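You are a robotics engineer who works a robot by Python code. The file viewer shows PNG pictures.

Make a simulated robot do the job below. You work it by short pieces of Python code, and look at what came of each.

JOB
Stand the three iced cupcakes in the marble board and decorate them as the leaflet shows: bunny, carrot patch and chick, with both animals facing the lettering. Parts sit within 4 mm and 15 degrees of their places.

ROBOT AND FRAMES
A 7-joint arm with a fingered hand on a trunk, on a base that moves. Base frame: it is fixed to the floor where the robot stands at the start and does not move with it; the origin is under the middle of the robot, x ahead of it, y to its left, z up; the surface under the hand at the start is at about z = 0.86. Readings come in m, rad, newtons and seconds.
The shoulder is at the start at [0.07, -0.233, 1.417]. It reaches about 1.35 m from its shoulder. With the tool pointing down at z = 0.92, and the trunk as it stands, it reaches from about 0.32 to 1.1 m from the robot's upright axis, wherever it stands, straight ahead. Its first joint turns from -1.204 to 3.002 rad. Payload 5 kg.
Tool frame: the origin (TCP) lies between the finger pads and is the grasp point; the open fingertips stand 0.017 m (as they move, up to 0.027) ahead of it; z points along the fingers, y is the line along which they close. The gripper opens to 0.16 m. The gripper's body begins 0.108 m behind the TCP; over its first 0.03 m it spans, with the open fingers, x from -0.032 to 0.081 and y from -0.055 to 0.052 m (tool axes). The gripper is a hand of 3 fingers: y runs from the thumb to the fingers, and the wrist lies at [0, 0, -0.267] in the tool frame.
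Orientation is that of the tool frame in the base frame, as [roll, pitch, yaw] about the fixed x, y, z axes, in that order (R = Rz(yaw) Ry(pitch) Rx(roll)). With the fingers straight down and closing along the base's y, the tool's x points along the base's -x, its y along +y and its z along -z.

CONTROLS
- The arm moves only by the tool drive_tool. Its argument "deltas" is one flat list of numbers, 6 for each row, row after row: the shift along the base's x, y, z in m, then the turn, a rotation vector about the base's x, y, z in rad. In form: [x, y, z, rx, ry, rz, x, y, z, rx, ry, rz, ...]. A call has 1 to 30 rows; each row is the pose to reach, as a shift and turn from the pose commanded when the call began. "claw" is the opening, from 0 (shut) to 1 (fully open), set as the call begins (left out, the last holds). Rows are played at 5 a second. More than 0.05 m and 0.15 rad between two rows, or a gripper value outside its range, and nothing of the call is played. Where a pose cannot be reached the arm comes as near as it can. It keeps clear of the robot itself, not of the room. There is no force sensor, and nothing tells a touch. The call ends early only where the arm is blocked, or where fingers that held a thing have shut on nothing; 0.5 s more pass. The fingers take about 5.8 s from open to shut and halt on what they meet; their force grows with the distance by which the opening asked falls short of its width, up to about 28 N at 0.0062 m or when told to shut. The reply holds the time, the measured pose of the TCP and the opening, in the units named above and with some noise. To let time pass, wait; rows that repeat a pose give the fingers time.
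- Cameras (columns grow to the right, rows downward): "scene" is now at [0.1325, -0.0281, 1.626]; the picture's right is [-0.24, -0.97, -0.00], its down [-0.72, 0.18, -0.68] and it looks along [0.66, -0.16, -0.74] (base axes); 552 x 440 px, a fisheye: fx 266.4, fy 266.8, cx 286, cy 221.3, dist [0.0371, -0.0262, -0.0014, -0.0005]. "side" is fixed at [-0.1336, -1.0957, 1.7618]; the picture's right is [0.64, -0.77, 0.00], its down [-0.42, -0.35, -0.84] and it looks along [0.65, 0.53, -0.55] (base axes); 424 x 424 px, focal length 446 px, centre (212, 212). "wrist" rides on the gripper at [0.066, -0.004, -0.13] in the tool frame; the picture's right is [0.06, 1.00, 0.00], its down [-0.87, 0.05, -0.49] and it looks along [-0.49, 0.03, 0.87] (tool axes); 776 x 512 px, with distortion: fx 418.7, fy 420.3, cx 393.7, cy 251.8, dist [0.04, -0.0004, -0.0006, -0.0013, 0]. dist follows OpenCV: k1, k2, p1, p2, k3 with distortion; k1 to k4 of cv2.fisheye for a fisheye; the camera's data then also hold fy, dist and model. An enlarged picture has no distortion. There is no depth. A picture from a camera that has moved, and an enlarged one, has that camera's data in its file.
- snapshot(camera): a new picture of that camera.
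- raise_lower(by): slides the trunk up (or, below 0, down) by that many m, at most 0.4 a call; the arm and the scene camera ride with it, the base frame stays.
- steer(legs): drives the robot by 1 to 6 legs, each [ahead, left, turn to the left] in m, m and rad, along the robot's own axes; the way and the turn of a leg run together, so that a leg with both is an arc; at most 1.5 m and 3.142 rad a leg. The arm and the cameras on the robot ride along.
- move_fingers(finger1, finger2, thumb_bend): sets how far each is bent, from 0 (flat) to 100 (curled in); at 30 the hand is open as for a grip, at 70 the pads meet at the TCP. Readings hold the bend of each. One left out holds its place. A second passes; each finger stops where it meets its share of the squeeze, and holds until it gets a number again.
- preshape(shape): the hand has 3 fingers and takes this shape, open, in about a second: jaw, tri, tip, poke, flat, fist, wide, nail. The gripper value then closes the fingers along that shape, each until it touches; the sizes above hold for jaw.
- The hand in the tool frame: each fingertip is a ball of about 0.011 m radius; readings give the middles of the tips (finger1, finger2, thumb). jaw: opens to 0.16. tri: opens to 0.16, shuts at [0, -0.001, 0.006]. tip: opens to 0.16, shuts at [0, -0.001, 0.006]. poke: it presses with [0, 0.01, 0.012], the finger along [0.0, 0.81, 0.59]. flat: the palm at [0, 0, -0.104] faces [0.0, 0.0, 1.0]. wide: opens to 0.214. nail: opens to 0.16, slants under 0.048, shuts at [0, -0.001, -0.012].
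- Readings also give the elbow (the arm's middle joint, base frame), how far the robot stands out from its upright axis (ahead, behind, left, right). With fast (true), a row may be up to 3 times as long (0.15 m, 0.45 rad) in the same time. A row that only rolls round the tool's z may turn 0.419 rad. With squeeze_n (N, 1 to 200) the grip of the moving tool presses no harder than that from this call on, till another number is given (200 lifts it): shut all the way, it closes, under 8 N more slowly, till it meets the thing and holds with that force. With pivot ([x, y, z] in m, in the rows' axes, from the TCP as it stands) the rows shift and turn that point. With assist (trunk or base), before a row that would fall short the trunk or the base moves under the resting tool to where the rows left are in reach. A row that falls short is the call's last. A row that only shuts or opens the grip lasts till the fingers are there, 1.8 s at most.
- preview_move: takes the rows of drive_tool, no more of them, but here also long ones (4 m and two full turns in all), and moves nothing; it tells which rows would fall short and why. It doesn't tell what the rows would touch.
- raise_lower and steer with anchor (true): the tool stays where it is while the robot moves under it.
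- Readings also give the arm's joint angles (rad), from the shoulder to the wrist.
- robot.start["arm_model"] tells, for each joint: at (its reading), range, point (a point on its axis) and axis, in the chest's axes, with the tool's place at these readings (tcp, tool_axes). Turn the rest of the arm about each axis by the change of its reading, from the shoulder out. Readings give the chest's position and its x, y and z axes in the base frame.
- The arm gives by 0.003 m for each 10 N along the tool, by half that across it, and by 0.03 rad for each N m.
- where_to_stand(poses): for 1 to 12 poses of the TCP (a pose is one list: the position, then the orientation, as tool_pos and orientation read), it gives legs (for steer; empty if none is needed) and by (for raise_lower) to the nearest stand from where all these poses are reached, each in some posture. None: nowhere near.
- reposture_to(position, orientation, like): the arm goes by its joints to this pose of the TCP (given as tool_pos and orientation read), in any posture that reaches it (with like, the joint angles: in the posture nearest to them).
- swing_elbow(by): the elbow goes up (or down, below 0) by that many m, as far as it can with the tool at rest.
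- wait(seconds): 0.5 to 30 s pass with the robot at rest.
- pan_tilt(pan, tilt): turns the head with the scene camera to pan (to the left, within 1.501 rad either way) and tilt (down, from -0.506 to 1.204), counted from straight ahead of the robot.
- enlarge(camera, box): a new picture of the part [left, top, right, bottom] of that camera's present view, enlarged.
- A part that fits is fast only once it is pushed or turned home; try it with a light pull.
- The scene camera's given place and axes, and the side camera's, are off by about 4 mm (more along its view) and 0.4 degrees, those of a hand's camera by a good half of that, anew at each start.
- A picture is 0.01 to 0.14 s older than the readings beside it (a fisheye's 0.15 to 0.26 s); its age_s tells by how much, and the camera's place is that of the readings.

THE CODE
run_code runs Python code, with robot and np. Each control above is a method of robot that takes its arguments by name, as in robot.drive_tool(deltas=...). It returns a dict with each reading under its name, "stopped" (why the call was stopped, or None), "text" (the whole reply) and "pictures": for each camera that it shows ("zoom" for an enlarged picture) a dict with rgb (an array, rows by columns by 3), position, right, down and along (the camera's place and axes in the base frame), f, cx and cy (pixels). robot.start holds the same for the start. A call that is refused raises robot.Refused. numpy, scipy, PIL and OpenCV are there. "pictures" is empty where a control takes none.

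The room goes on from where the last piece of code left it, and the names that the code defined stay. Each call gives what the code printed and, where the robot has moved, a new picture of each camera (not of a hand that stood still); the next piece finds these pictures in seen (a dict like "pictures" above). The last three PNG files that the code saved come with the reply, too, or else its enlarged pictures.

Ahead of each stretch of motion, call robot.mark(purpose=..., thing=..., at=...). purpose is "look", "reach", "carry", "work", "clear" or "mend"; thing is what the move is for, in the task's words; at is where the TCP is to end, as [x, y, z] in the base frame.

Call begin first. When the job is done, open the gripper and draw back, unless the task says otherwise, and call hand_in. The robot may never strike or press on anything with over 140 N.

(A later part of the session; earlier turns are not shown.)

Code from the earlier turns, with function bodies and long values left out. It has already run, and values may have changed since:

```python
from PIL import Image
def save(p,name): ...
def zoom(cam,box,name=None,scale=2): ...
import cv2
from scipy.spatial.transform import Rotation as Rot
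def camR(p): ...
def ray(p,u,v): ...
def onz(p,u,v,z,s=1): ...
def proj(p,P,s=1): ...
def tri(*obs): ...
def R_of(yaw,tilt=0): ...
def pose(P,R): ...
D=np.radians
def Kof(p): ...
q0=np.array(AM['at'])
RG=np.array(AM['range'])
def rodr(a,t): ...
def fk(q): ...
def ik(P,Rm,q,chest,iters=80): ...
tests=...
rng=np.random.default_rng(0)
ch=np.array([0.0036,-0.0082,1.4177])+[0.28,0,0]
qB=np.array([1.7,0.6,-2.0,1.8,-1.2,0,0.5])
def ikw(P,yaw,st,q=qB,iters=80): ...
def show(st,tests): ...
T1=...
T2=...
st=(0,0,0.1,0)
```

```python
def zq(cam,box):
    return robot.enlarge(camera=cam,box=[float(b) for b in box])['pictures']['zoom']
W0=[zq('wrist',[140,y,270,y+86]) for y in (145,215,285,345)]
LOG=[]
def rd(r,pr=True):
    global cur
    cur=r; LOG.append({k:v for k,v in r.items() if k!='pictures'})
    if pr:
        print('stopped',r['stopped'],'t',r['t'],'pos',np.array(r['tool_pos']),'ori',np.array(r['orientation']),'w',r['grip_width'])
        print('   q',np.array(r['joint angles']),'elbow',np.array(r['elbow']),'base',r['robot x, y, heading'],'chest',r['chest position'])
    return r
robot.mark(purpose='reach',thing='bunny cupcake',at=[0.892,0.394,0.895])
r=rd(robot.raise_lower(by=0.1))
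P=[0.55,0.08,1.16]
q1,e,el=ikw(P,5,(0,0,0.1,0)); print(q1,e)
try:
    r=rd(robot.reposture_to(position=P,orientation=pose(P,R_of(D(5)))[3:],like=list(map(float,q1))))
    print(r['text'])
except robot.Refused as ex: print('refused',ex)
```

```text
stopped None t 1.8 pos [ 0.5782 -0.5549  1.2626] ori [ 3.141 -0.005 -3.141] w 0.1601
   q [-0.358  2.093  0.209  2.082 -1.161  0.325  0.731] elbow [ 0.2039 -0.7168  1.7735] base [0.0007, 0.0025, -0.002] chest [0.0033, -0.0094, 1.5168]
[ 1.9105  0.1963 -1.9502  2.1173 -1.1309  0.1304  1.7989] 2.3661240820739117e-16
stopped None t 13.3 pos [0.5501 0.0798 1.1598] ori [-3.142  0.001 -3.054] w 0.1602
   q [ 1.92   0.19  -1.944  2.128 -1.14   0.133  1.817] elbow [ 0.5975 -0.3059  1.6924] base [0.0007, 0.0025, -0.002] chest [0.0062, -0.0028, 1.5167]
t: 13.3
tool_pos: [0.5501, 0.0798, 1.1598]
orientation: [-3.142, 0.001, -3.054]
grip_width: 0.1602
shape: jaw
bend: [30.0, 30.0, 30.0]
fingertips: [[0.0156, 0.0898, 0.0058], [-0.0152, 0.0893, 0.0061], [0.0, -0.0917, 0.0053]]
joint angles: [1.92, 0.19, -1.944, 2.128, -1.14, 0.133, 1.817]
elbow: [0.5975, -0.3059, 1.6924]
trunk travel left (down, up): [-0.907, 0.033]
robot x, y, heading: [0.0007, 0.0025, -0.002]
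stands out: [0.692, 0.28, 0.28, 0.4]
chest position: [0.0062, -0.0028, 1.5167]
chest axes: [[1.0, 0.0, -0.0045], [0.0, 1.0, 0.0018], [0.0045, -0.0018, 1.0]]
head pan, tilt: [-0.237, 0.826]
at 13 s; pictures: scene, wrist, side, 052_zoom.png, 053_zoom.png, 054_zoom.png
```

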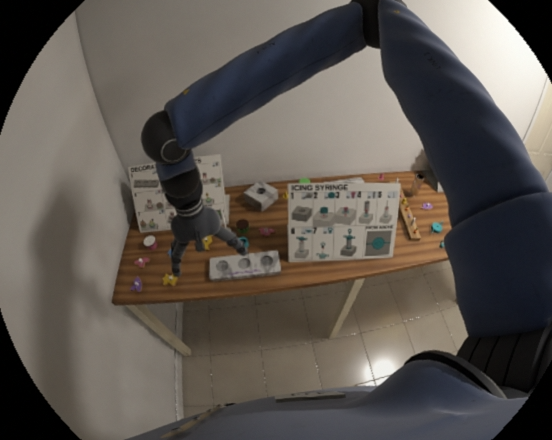

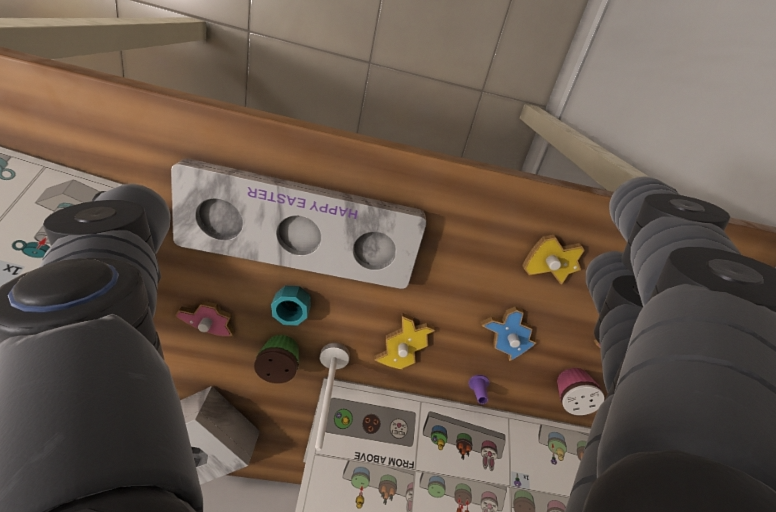

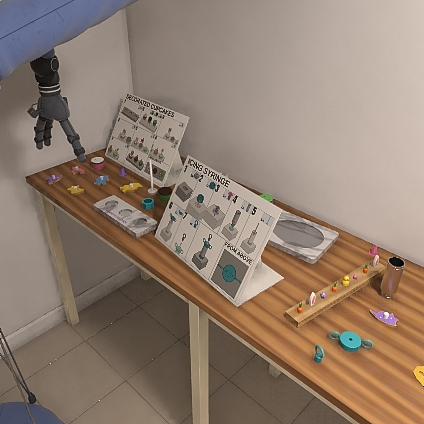

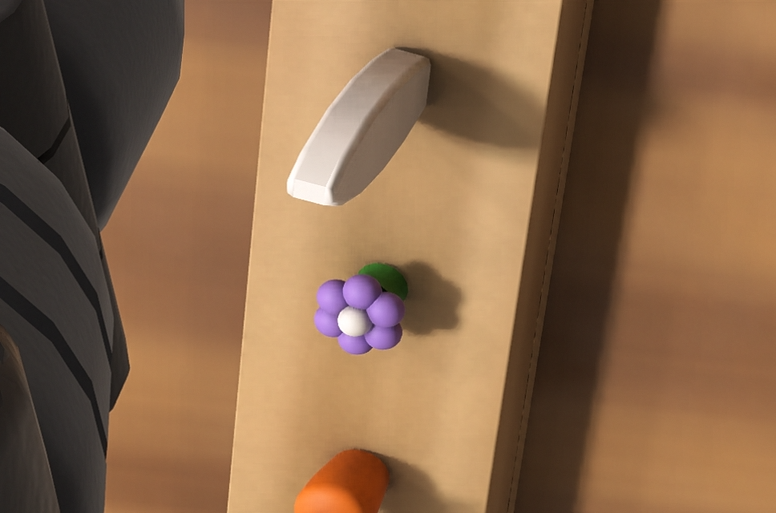

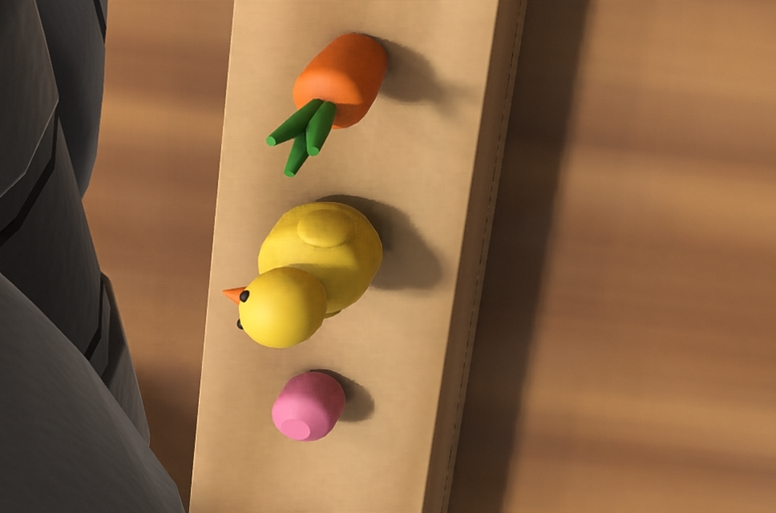

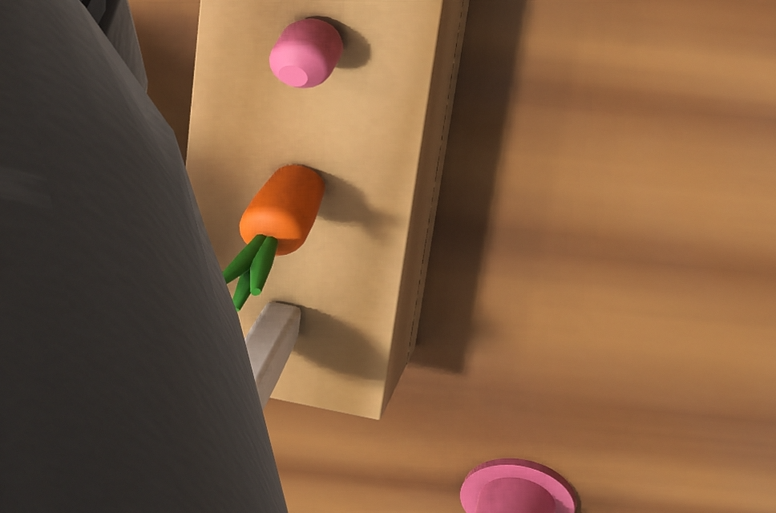

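```python
def sv(z,name,scale=1.5,gain=1.0):
    im=Image.fromarray(np.clip(np.asarray(z['rgb'])*float(gain),0,255).astype(np.uint8))
    im.resize((int(im.width*scale),int(im.height*scale)),Image.LANCZOS).save(name)
def projraw(p,P):
    q=np.linalg.solve(camR(p),np.array(P,float)-np.array(p['position']))
    K=np.array([[p['f'],0,p['cx']],[0,p.get('fy',p['f']),p['cy']],[0,0,1]],float)
    if p.get('dist') is None: return (K@q/q[2])[:2]
    if 'fish' in str(p.get('model')): return cv2.fisheye.distortPoints(np.array([[q[:2]/q[2]]]),K,np.array(p['dist'],float))[0,0]
    return cv2.projectPoints(q[None],np.zeros(3),np.zeros(3),K,np.array(p['dist'],float))[0][0,0]
def zat(cam,P,mag=6):
    p=robot.snapshot(camera=cam)['pictures'][cam]; h,w=p['rgb'].shape[:2]
    u,v=projraw(p,P); bw,bh=w/mag,h/mag
    u=np.clip(u,bw/2,w-bw/2);v=np.clip(v,bh/2,h-bh/2)
    z=zq(cam,[u-bw/2,v-bh/2,u+bw/2,v+bh/2]); z['cam']=cam; z['rd']=LOG[-1]; z['k']=len(LOG)-1
    return z
A1=zat('wrist',[0.71,0.0,0.88],2.7); sv(A1,'a.png')
A2=zat('wrist',[0.892,0.394,0.895]); sv(A2,'b.png')
A3=zat('wrist',[0.894,-0.018,0.895]); sv(A3,'c.png',1.5,1.5)
AH=[zat('wrist',p) for p in ([0.718,0.088,0.88],[0.71,0.002,0.88],[0.702,-0.083,0.88])]
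AL=zat('wrist',[0.98,0.11,0.9])
print(seen['scene'].get('model'))
```

```text
fisheye
at 13 s; pictures: a.png, b.png, c.png
```

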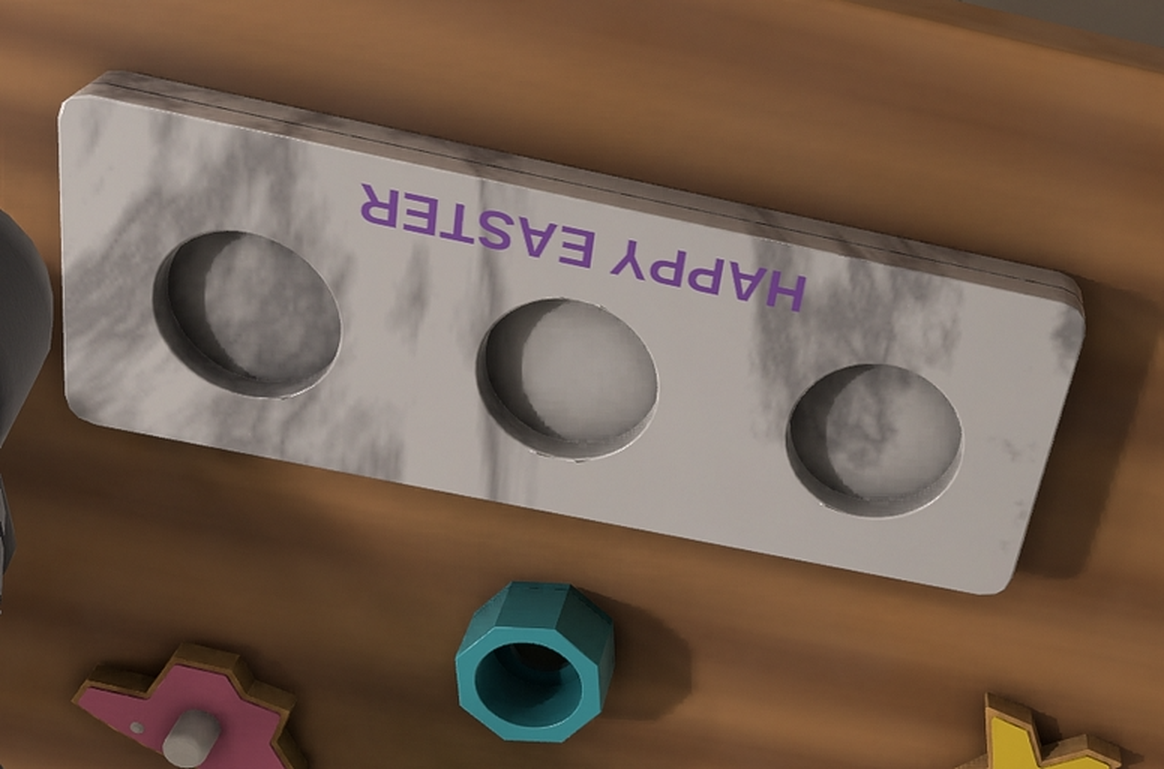

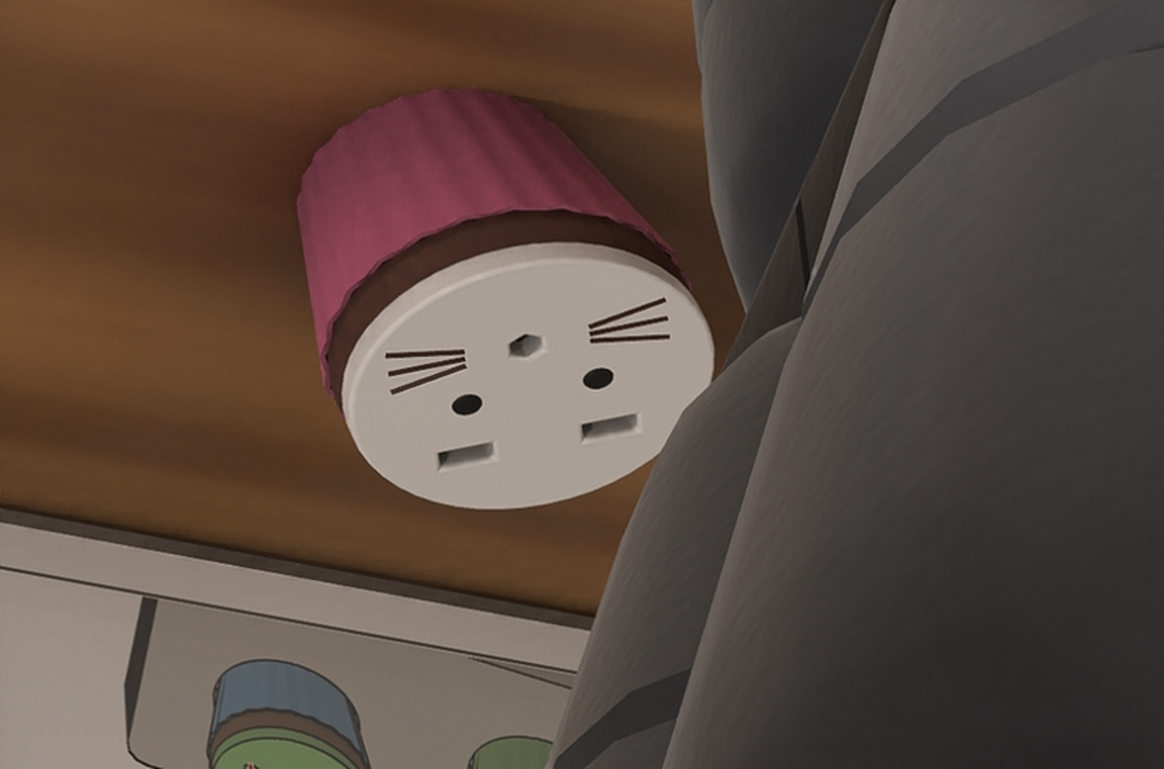

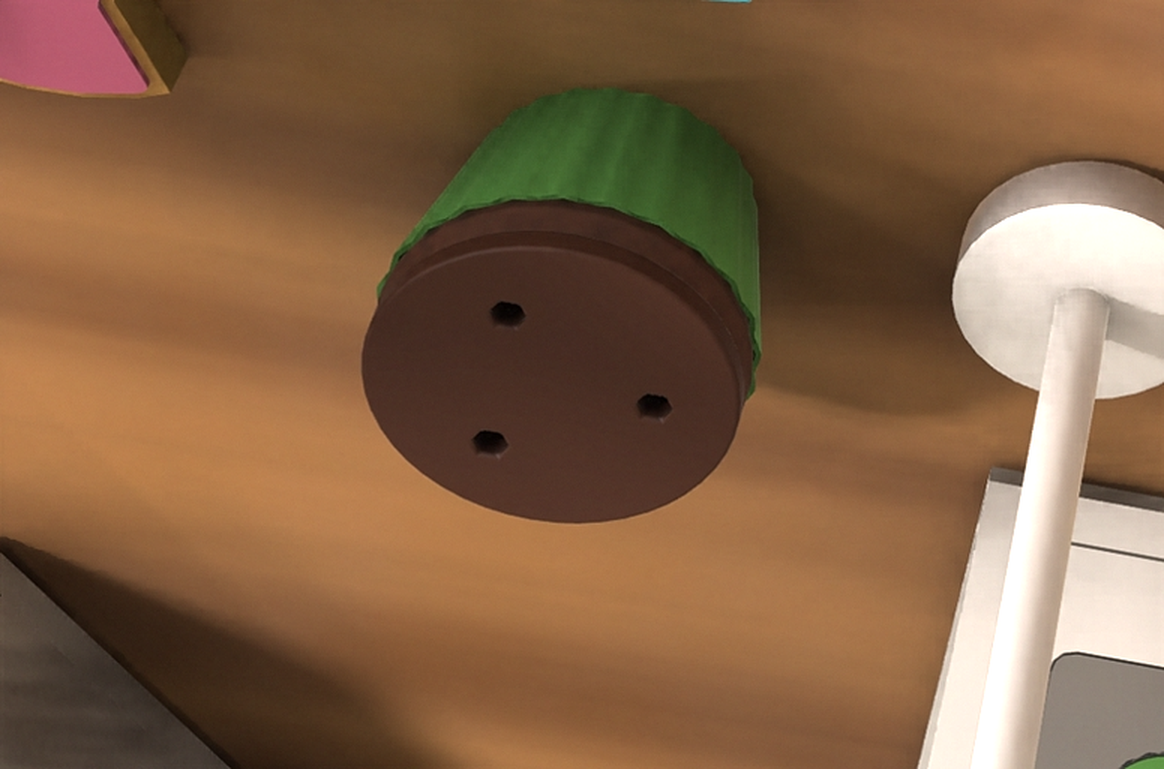

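```python
e1=onz(A2,598,378,0.897,1.5);e2=onz(A2,467,404.5,0.897,1.5)
print(e1,e2,(e1+e2)/2,np.degrees(np.arctan2(-(e1-e2)[0],(e1-e2)[1])))
hs=[onz(A3,u,v,0.897,1.5) for u,v in [(508,314),(654,407),(490,443)]]
c=np.mean(hs,0);print(c,[ (np.degrees(np.arctan2((h-c)[1],(h-c)[0])),np.linalg.norm(h-c)) for h in hs])
print([onz(A1,u,v,0.88,1.5) for u,v in [(874,440),(567,379),(247,314)]])
robot.mark(purpose='reach',thing='bunny cupcake',at=[0.892,0.394,0.895])
r=rd(robot.steer(legs=[[0.22,0.08,0.0]]))
```

```text
[0.8882 0.3936 0.897 ] [0.8964 0.3765 0.897 ] [0.8923 0.385  0.897 ] 25.649848881341804
[ 0.8931 -0.0215  0.897 ] [(np.float64(-155.62092504029843), np.float64(0.014549115654148124)), (np.float64(84.36071234007206), np.float64(0.014471364882498873)), (np.float64(-35.36413124943664), np.float64(0.014506369053859335))]
[array([0.7153, 0.0816, 0.88  ]), array([ 0.7088, -0.0025,  0.88  ]), array([ 0.7018, -0.0867,  0.88  ])]
stopped None t 15.5 pos [0.7662 0.1617 1.1602] ori [ 3.141  0.001 -3.05 ] w 0.1602
   q [ 1.92   0.19  -1.943  2.133 -1.14   0.133  1.82 ] elbow [ 0.8192 -0.2251  1.6951] base [0.2202, 0.0802, 0.003] chest [0.2236, 0.0764, 1.5172]
at 16 s; pictures: scene, wrist, side
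```

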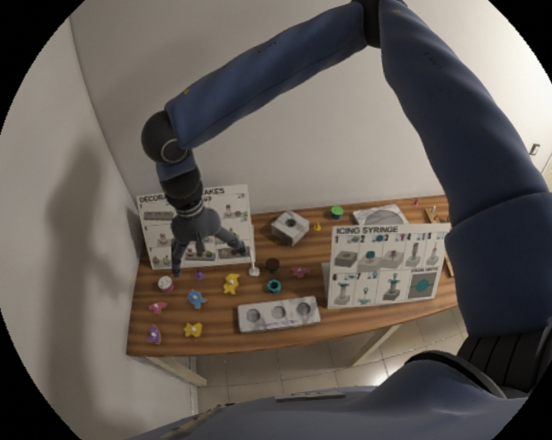

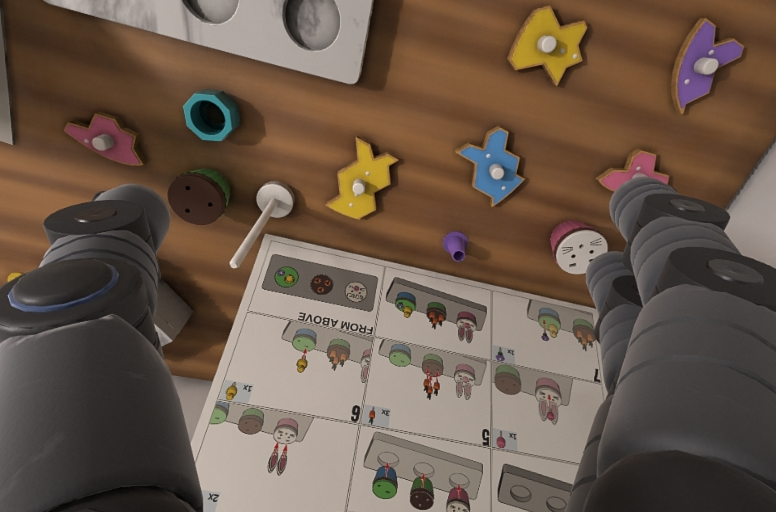

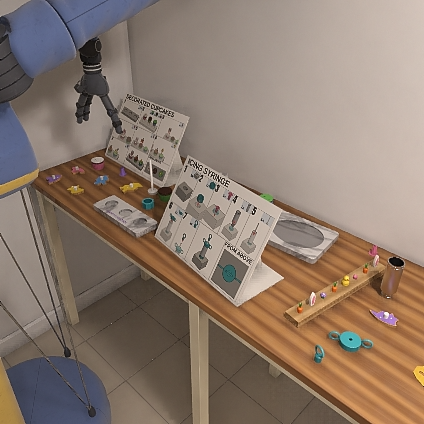

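```python
B2=zat('wrist',[0.892,0.385,0.897]); sv(B2,'a.png')
B3=zat('wrist',[0.893,-0.021,0.897]); sv(B3,'b.png',1.5,1.5)
BL_=zq('wrist',[255,240,500,400]); Image.fromarray(np.asarray(BL_['rgb'])[::-1,::-1].astype(np.uint8)).resize((1552,1024),Image.LANCZOS).save('c.png')
BL2=zq('wrist',[255,240,385,326])
BG=zat('scene',[1.08,-0.355,0.897])
BB=zat('scene',[0.71,0,0.88],5)
SG=zat('side',[1.08,-0.355,0.897])
```

```text
at 16 s; pictures: a.png, b.png, c.png
```

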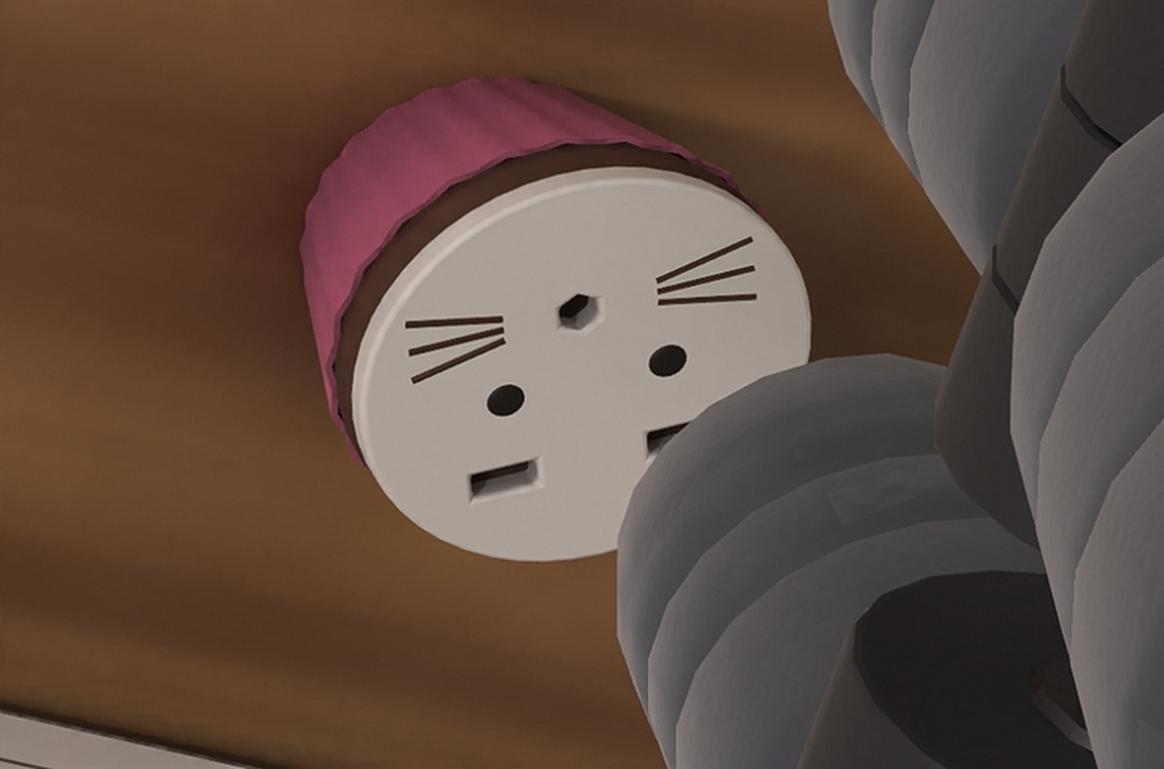

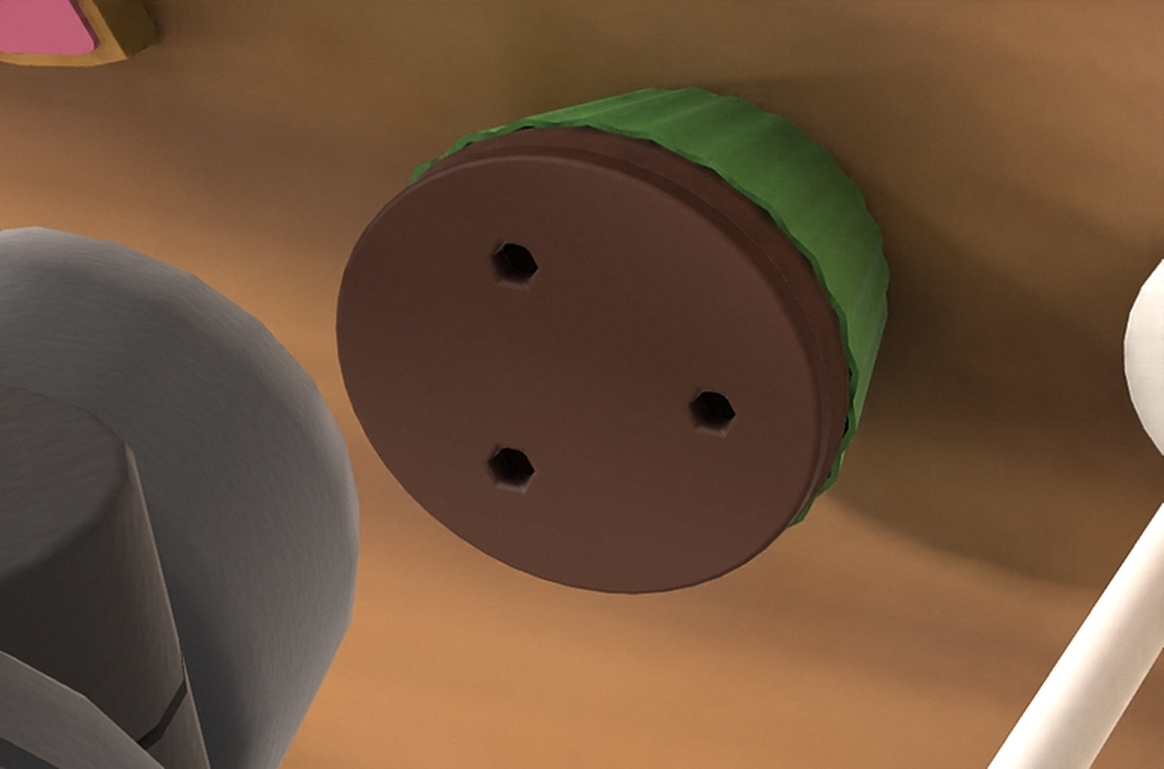

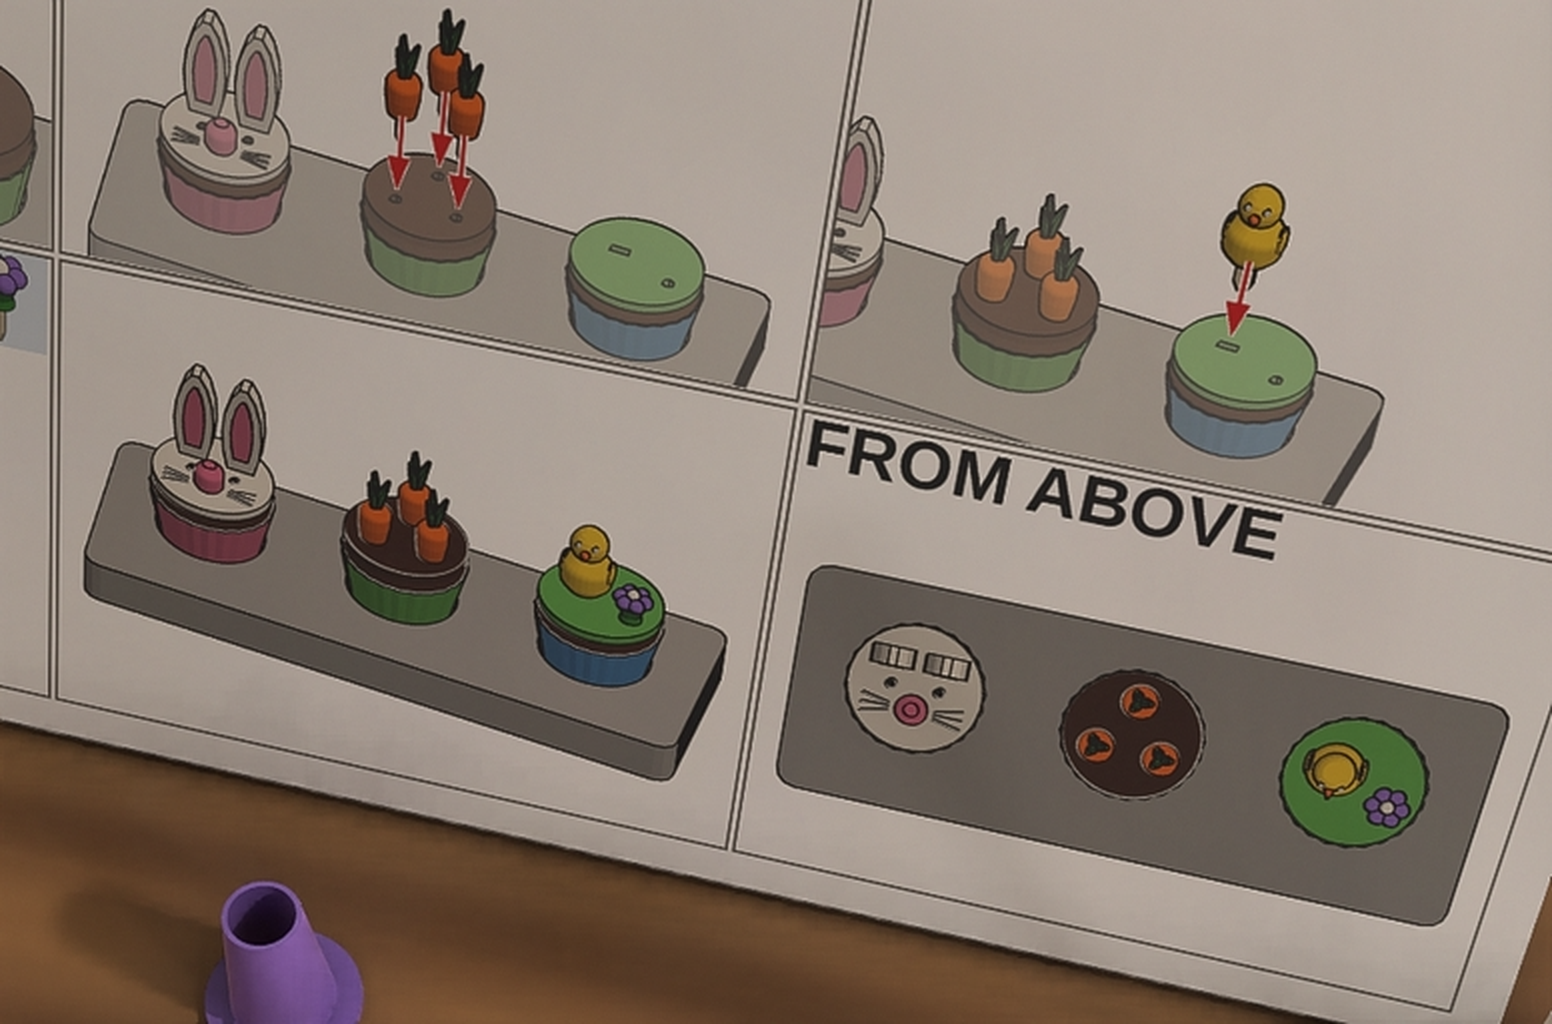

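```python
print(tri((A2,598,378,1.5),(B2,667.5,360.5,1.5)),tri((A2,467,404.5,1.5),(B2,505.5,400,1.5)))
for a,b in zip([(508,314),(654,407),(490,443)],[(515,265),(712.5,412.5),(510.5,469)]): print(tri((A3,*a,1.5),(B3,*b,1.5)))
def circfit(P):
    P=np.array(P)[:,:2];A=np.c_[2*P,np.ones(len(P))];s=np.linalg.lstsq(A,(P**2).sum(1),rcond=None)[0]
    r=np.sqrt(s[2]+s[0]**2+s[1]**2);return s[:2],r,np.linalg.norm(P-s[:2],axis=1)-r
print(circfit([onz(B3,u,v,0.899,1.5) for u,v in [(337,325),(370,447),(480,555),(630,593),(750,560),(365,228)]]))
print('bottom',circfit([onz(A3,u,v,0.86,1.5) for u,v in [(608,87),(540,99),(505,121),(680,106),(735,148),(757,200)]]))
print('hole',circfit([onz(A1,u,v,0.88,1.5) for u,v in [(476,368),(560,298),(659,385),(578,461),(502,316),(634,328)]]))
sv(BG,'a.png',2);sv(BB,'b.png',2,1.3)
```

```text
(array([0.8867, 0.3924, 0.8984]), array([0., 0.])) (array([0.8947, 0.3753, 0.8986]), array([0., 0.]))
(array([ 0.8798, -0.0272,  0.8967]), array([0.0004, 0.0004]))
(array([ 0.8942, -0.0067,  0.8971]), array([0.0004, 0.0004]))
(array([ 0.9046, -0.0295,  0.897 ]), array([0.0004, 0.0004]))
(array([ 0.8917, -0.0201]), np.float64(0.02590805449800104), array([-0.0003,  0.    ,  0.0003, -0.0003,  0.0001,  0.0001]))
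bottom (array([ 0.8905, -0.0206]), np.float64(0.020465931807369976), array([ 0.0001, -0.    , -0.    , -0.0001, -0.    ,  0.    ]))
hole (array([ 0.7094, -0.0022]), np.float64(0.02465703498061408), array([-0.0001, -0.0001, -0.0002,  0.0001,  0.    ,  0.0003]))
at 16 s; pictures: a.png, b.png
```

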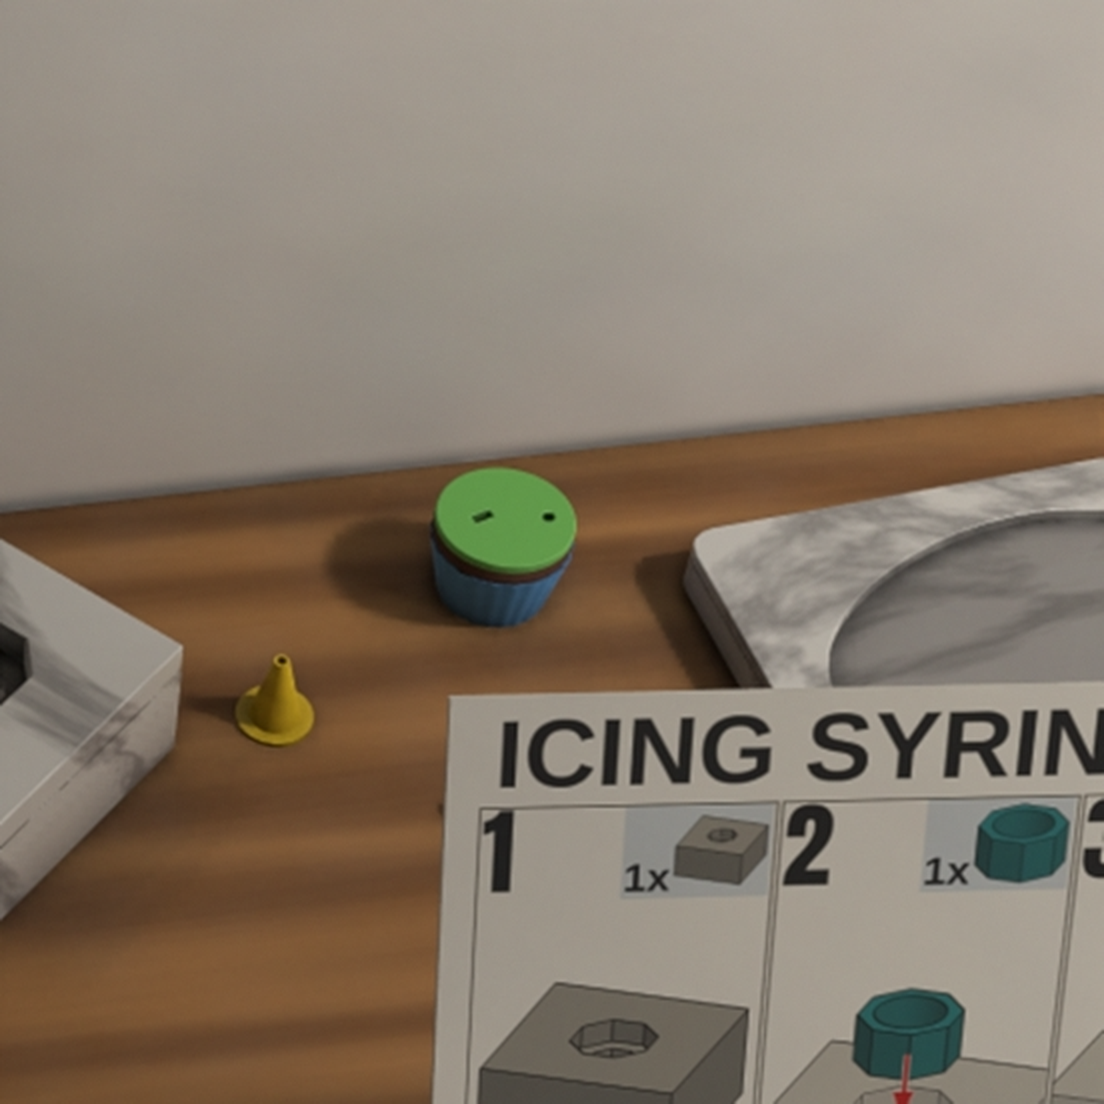

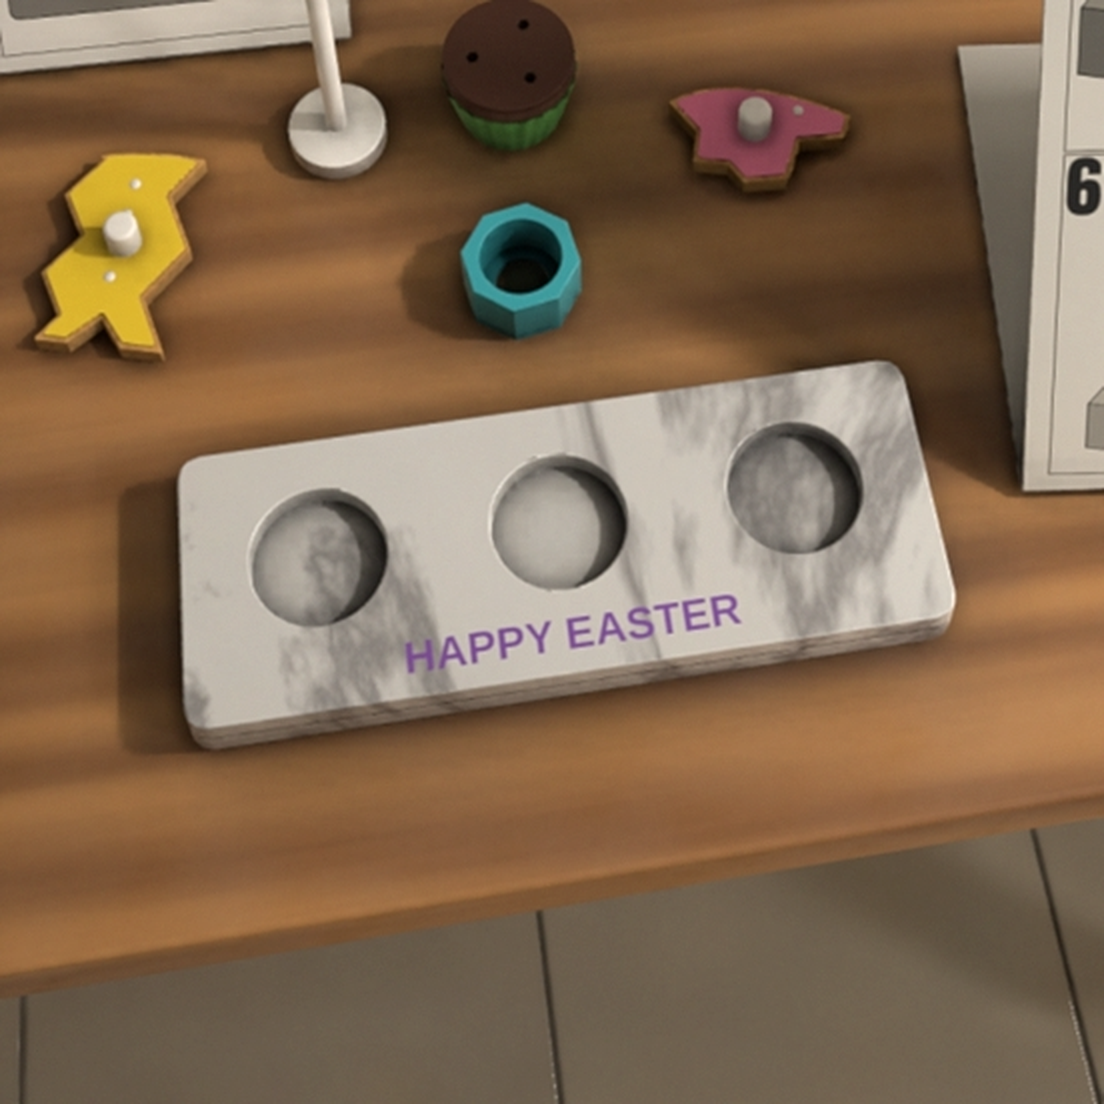

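```python
from scipy.spatial.transform import Slerp
from scipy.ndimage import gaussian_filter1d
def Pc(): return np.array(cur['tool_pos'],float)
def Rc(): return Rot.from_euler('xyz',cur['orientation'])
def yawof(R): 
    y=R.as_matrix()[:,1]; return np.degrees(np.arctan2(-y[0],y[1]))
def fillet(pts,rad):
    pts=[np.array(p,float) for p in pts]; out=[pts[0]]
    for i in range(1,len(pts)-1):
        a,b,c=pts[i-1],pts[i],pts[i+1]; la,lc=np.linalg.norm(a-b),np.linalg.norm(c-b)
        ra=min(rad,la*0.5);rc=min(rad,lc*0.5)
        p0=b+(a-b)/la*ra;p2=b+(c-b)/lc*rc
        for t in np.linspace(0,1,15): out.append((1-t)**2*p0+2*t*(1-t)*b+t*t*p2)
    out.append(pts[-1]); return np.array(out)
def plan(way,R1=None,vmax=0.046,v0=0.012,v1=0.010,acc=0.014,rad=0.10,turn=(0.0,1.0),P0=None,R0=None,wmax=0.135):
    P0=Pc() if P0 is None else np.array(P0); R0=Rc() if R0 is None else R0
    rv=np.zeros(3) if R1 is None else (R1*R0.inv()).as_rotvec()
    C=fillet([P0]+list(way),rad); S=np.r_[0,np.cumsum(np.linalg.norm(np.diff(C,axis=0),axis=1))]; L=max(S[-1],1e-6)
    s=np.linspace(0,L,2000)
    u=np.clip((s/L-turn[0])/(turn[1]-turn[0]),0,1); w=0.5*u+0.5*u*u*(3-2*u)
    v=np.minimum(vmax,np.minimum(np.sqrt(v0**2+2*acc*s),np.sqrt(v1**2+2*acc*(L-s))))
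    dt=np.maximum(np.diff(s)/v[1:],np.diff(w)*np.linalg.norm(rv)/wmax); T=np.r_[0,np.cumsum(dt)]
    n=max(1,int(np.ceil(T[-1]-1e-6))); ts=np.linspace(0,T[-1],n+1)[1:]
    ss=np.interp(ts,T,s); ww=np.interp(ts,T,w)
    rows=np.c_[np.array([np.interp(ss,S,C[:,k]) for k in range(3)]).T-P0,ww[:,None]*rv]
    return rows
def flat(rows): return [round(float(x),5) for x in np.ravel(rows)]
def pv(rows):
    t=robot.preview_move(deltas=flat(rows if len(rows)<=30 else rows[np.round(np.linspace(0,len(rows)-1,30)).astype(int)]))['text']; print(len(rows),'rows:',t.split('\n')[0]); return t
def play(rows,**kw):
    rows=np.array(rows,float)
    while len(rows):
        n=len(rows) if len(rows)<=30 else (len(rows)+1)//2
        r=rd(robot.drive_tool(deltas=flat(rows[:n]),**kw)); kw={}
        if r['stopped']: print(r['text']); raise RuntimeError('stopped')
        last=rows[n-1]; rows=rows[n:].copy()
        if len(rows):
            rows[:,:3]-=last[:3]; rows[:,3:]=(Rot.from_rotvec(rows[:,3:])*Rot.from_rotvec(last[3:]).inv()).as_rotvec()
    print('   tips',r['fingertips'],'bend',r['bend'])
    return r
rows=plan([[0.86,0.37,1.06],[0.889,0.384,0.965]],R_of(D(15)))
t=pv(rows)
if 'fall short: row' not in t:
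    robot.mark(purpose='reach',thing='bunny cupcake',at=[0.891,0.384,0.902])
    r=play(rows,claw=0.48); print(r['text'])
```

```text
10 rows: every row is in reach
stopped None t 18.5 pos [0.8904 0.3852 0.9657] ori [-3.14  -0.002 -2.883] w 0.0761
   q [ 1.653 -0.246 -2.124  1.386 -1.021  0.176  1.405] elbow [0.8254 0.017  1.5402] base [0.2198, 0.0801, 0.003] chest [0.2252, 0.081, 1.5162]
   tips [[0.0156, 0.0488, 0.006], [-0.0144, 0.0492, 0.0062], [-0.0004, -0.0498, 0.0051]] bend [51.0, 51.0, 51.0]
t: 18.5
tool_pos: [0.8904, 0.3852, 0.9657]
orientation: [-3.14, -0.002, -2.883]
grip_width: 0.0761
shape: jaw
bend: [51.0, 51.0, 51.0]
fingertips: [[0.0156, 0.0488, 0.006], [-0.0144, 0.0492, 0.0062], [-0.0004, -0.0498, 0.0051]]
joint angles: [1.653, -0.246, -2.124, 1.386, -1.021, 0.176, 1.405]
elbow: [0.8254, 0.017, 1.5402]
joints allow a turn about the tool's z of: [1.745, -1.571]
trunk travel left (down, up): [-0.907, 0.033]
robot x, y, heading: [0.2198, 0.0801, 0.003]
stands out: [0.721, 0.28, 0.393, 0.317]
chest position: [0.2252, 0.081, 1.5162]
chest axes: [[1.0, 0.0041, -0.005], [-0.0041, 1.0, 0.0001], [0.005, -0.0001, 1.0]]
head pan, tilt: [-0.237, 0.826]
at 19 s; pictures: scene, wrist, side
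```

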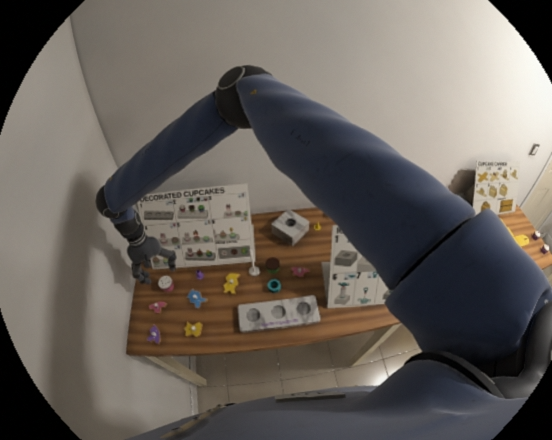

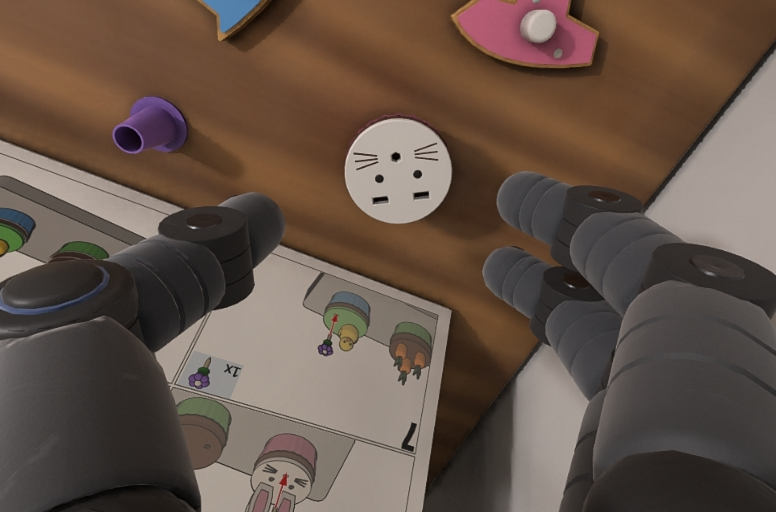

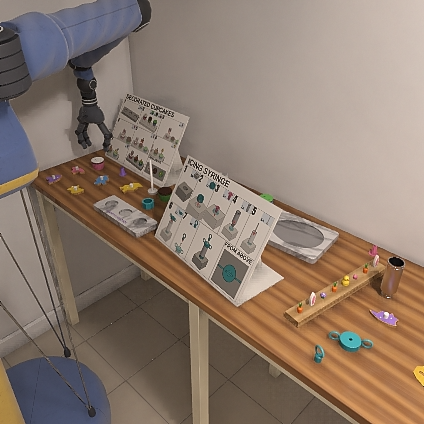

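```python
C2=zat('wrist',[0.891,0.384,0.898],4); sv(C2,'a.png')
CF=zq('wrist',[165,335,265,400]); sv(CF,'b.png')
def blob(z,u,v,rad=25,thr=None):
    g=np.asarray(z['rgb']).astype(float).mean(2); u,v=int(u),int(v)
    u0,v0=max(0,u-rad),max(0,v-rad); w=g[v0:v+rad,u0:u+rad]
    t=(w.min()+np.percentile(w,80))/2 if thr is None else thr
    n,lab,stt,cen=cv2.connectedComponentsWithStats((w<t).astype(np.uint8))
    k=1+np.argmax(stt[1:,4]); return cen[k]+[u0,v0]
for P in ([0.8867,0.3924,0.8984],[0.8947,0.3753,0.8986]):
    obs=[(z,*blob(z,*proj(z,P),rad),1) for z,rad in ((A2,18),(B2,22),(C2,35))]
    print([np.round(o[1:3],1) for o in obs],tri(*obs),onz(*obs[2][:3],0.898))
print(C2['position'],Rc().inv().apply(C2['position']-Pc()))
```

```text
[array([398.4, 252.1]), array([444.7, 240.3]), array([474.3, 263.2])] (array([0.8888, 0.3944, 0.8958]), array([0.0004, 0.0008, 0.0004])) [0.8886 0.3943 0.898 ]
[array([310.9, 269.5]), array([336.8, 266.7]), array([321.3, 281.3])] (array([0.897 , 0.3773, 0.8957]), array([0.0005, 0.0008, 0.0004])) [0.8966 0.3774 0.898 ]
[0.8289 0.3625 1.094 ] [ 0.0655 -0.0064 -0.1282]
at 19 s; pictures: a.png, b.png
```

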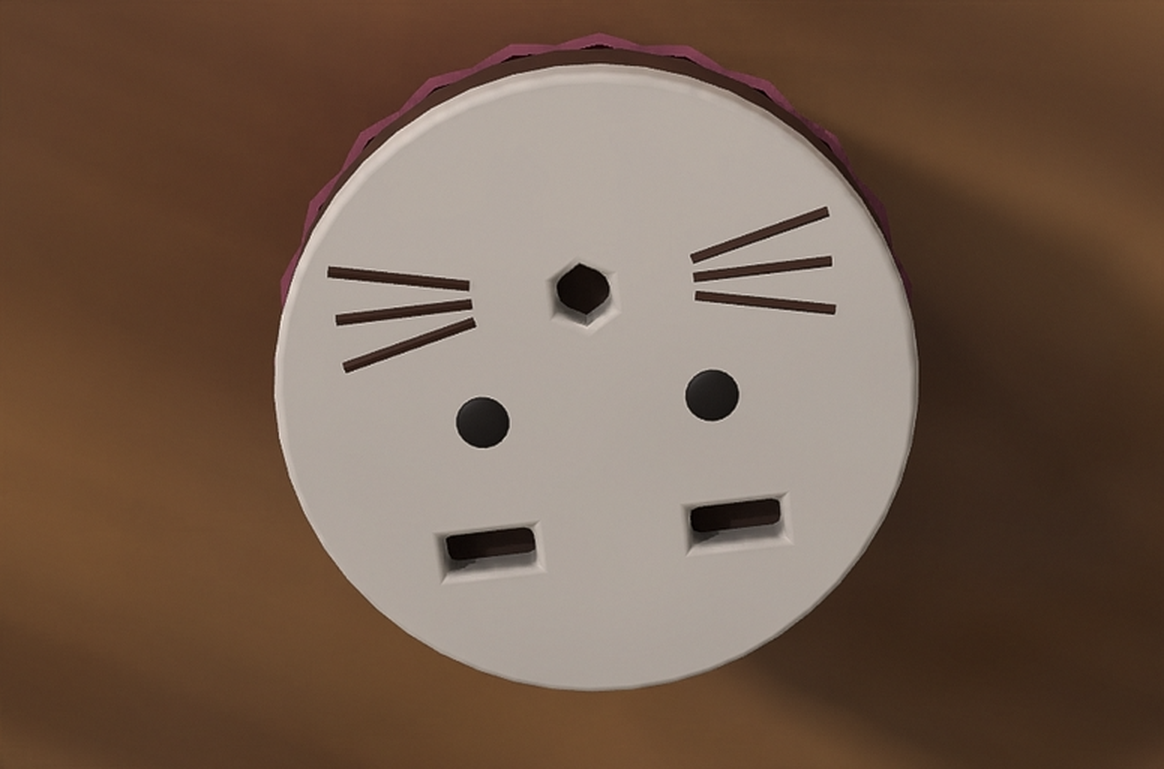

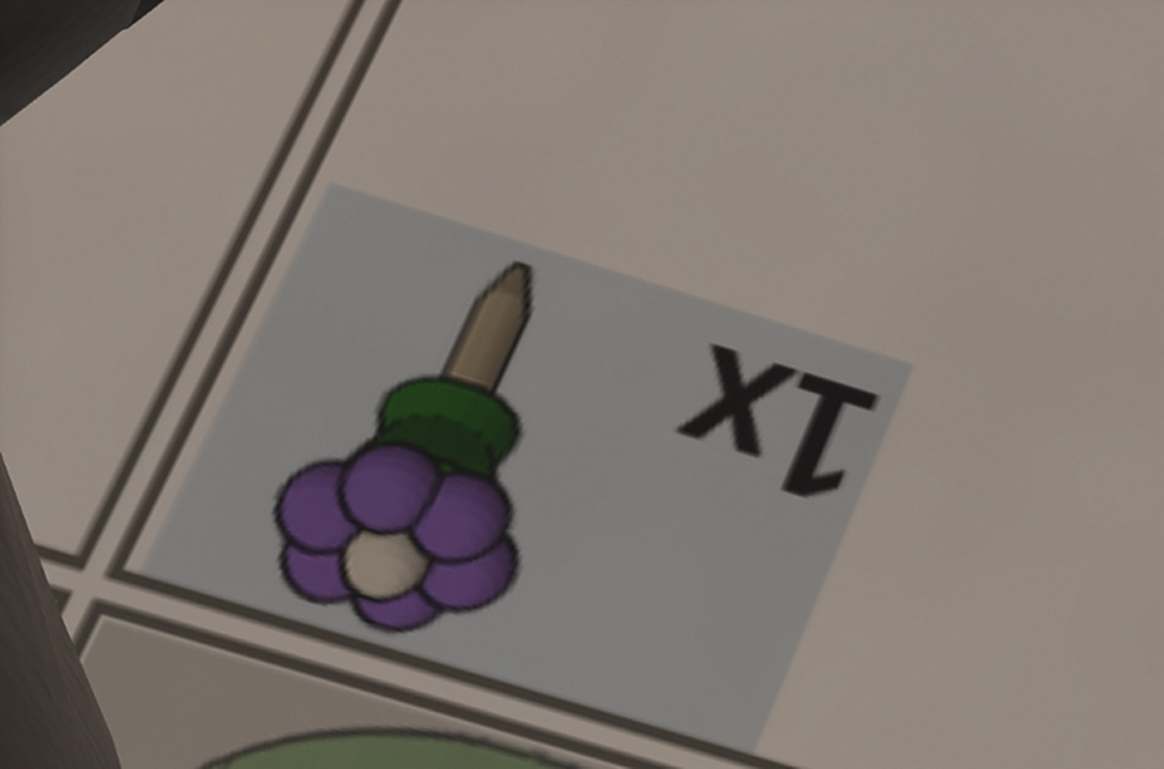

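```python
PAIRS=[]
_rd=rd
def rd(r,pr=True):
    _rd(r,pr)
    p=r['pictures'].get('wrist') if r.get('pictures') else None
    if p is None: p=robot.snapshot(camera='wrist')['pictures']['wrist']
    LOG[-1]['cam']={k:v for k,v in p.items() if k!='rgb'}
    PAIRS.append((Pc(),Rc(),np.array(p['position']),Rot.from_matrix(camR(p))))
    return r
ty=R_of(D(15)).as_matrix()[:,1]
G=np.array([0.8928,0.3858,0.894])-0.001*ty
r=play(plan([G],R_of(D(15)),vmax=0.025))
r=play(np.zeros((2,6)),claw=0.0,squeeze_n=9)
for P,R,cp,cR in PAIRS: print(R.inv().apply(cp-P),(R.inv()*cR).as_rotvec(),cp)
```

```text
stopped None t 19.8 pos [0.8955 0.3828 0.8945] ori [-3.142 -0.004 -2.883] w 0.0761
   q [ 1.511 -0.246 -2.11   1.278 -1.051  0.086  1.309] elbow [0.8215 0.0157 1.4648] base [0.2198, 0.0801, 0.003] chest [0.2264, 0.0796, 1.517]
   tips [[0.0156, 0.0488, 0.006], [-0.0144, 0.0492, 0.0062], [-0.0004, -0.0498, 0.0051]] bend [51.0, 51.0, 51.0]
stopped None t 21.8 pos [0.8939 0.3827 0.8937] ori [-3.14  -0.002 -2.883] w 0.0451
   q [ 1.51  -0.246 -2.112  1.278 -1.051  0.086  1.309] elbow [0.8221 0.0176 1.4643] base [0.2198, 0.0801, 0.003] chest [0.2261, 0.0798, 1.5171]
   tips [[0.0144, 0.035, 0.0057], [-0.015, 0.0325, 0.0071], [0.0006, -0.0334, 0.0048]] bend [58.0, 59.0, 59.0]
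[ 0.0662 -0.0036 -0.1286] [-0.4131 -0.3886  1.4716] [0.8329 0.3625 1.0234]
[ 0.0652 -0.0047 -0.1289] [-0.4114 -0.39    1.471 ] [0.8323 0.3618 1.0227]
at 22 s; pictures: scene, wrist, side
```

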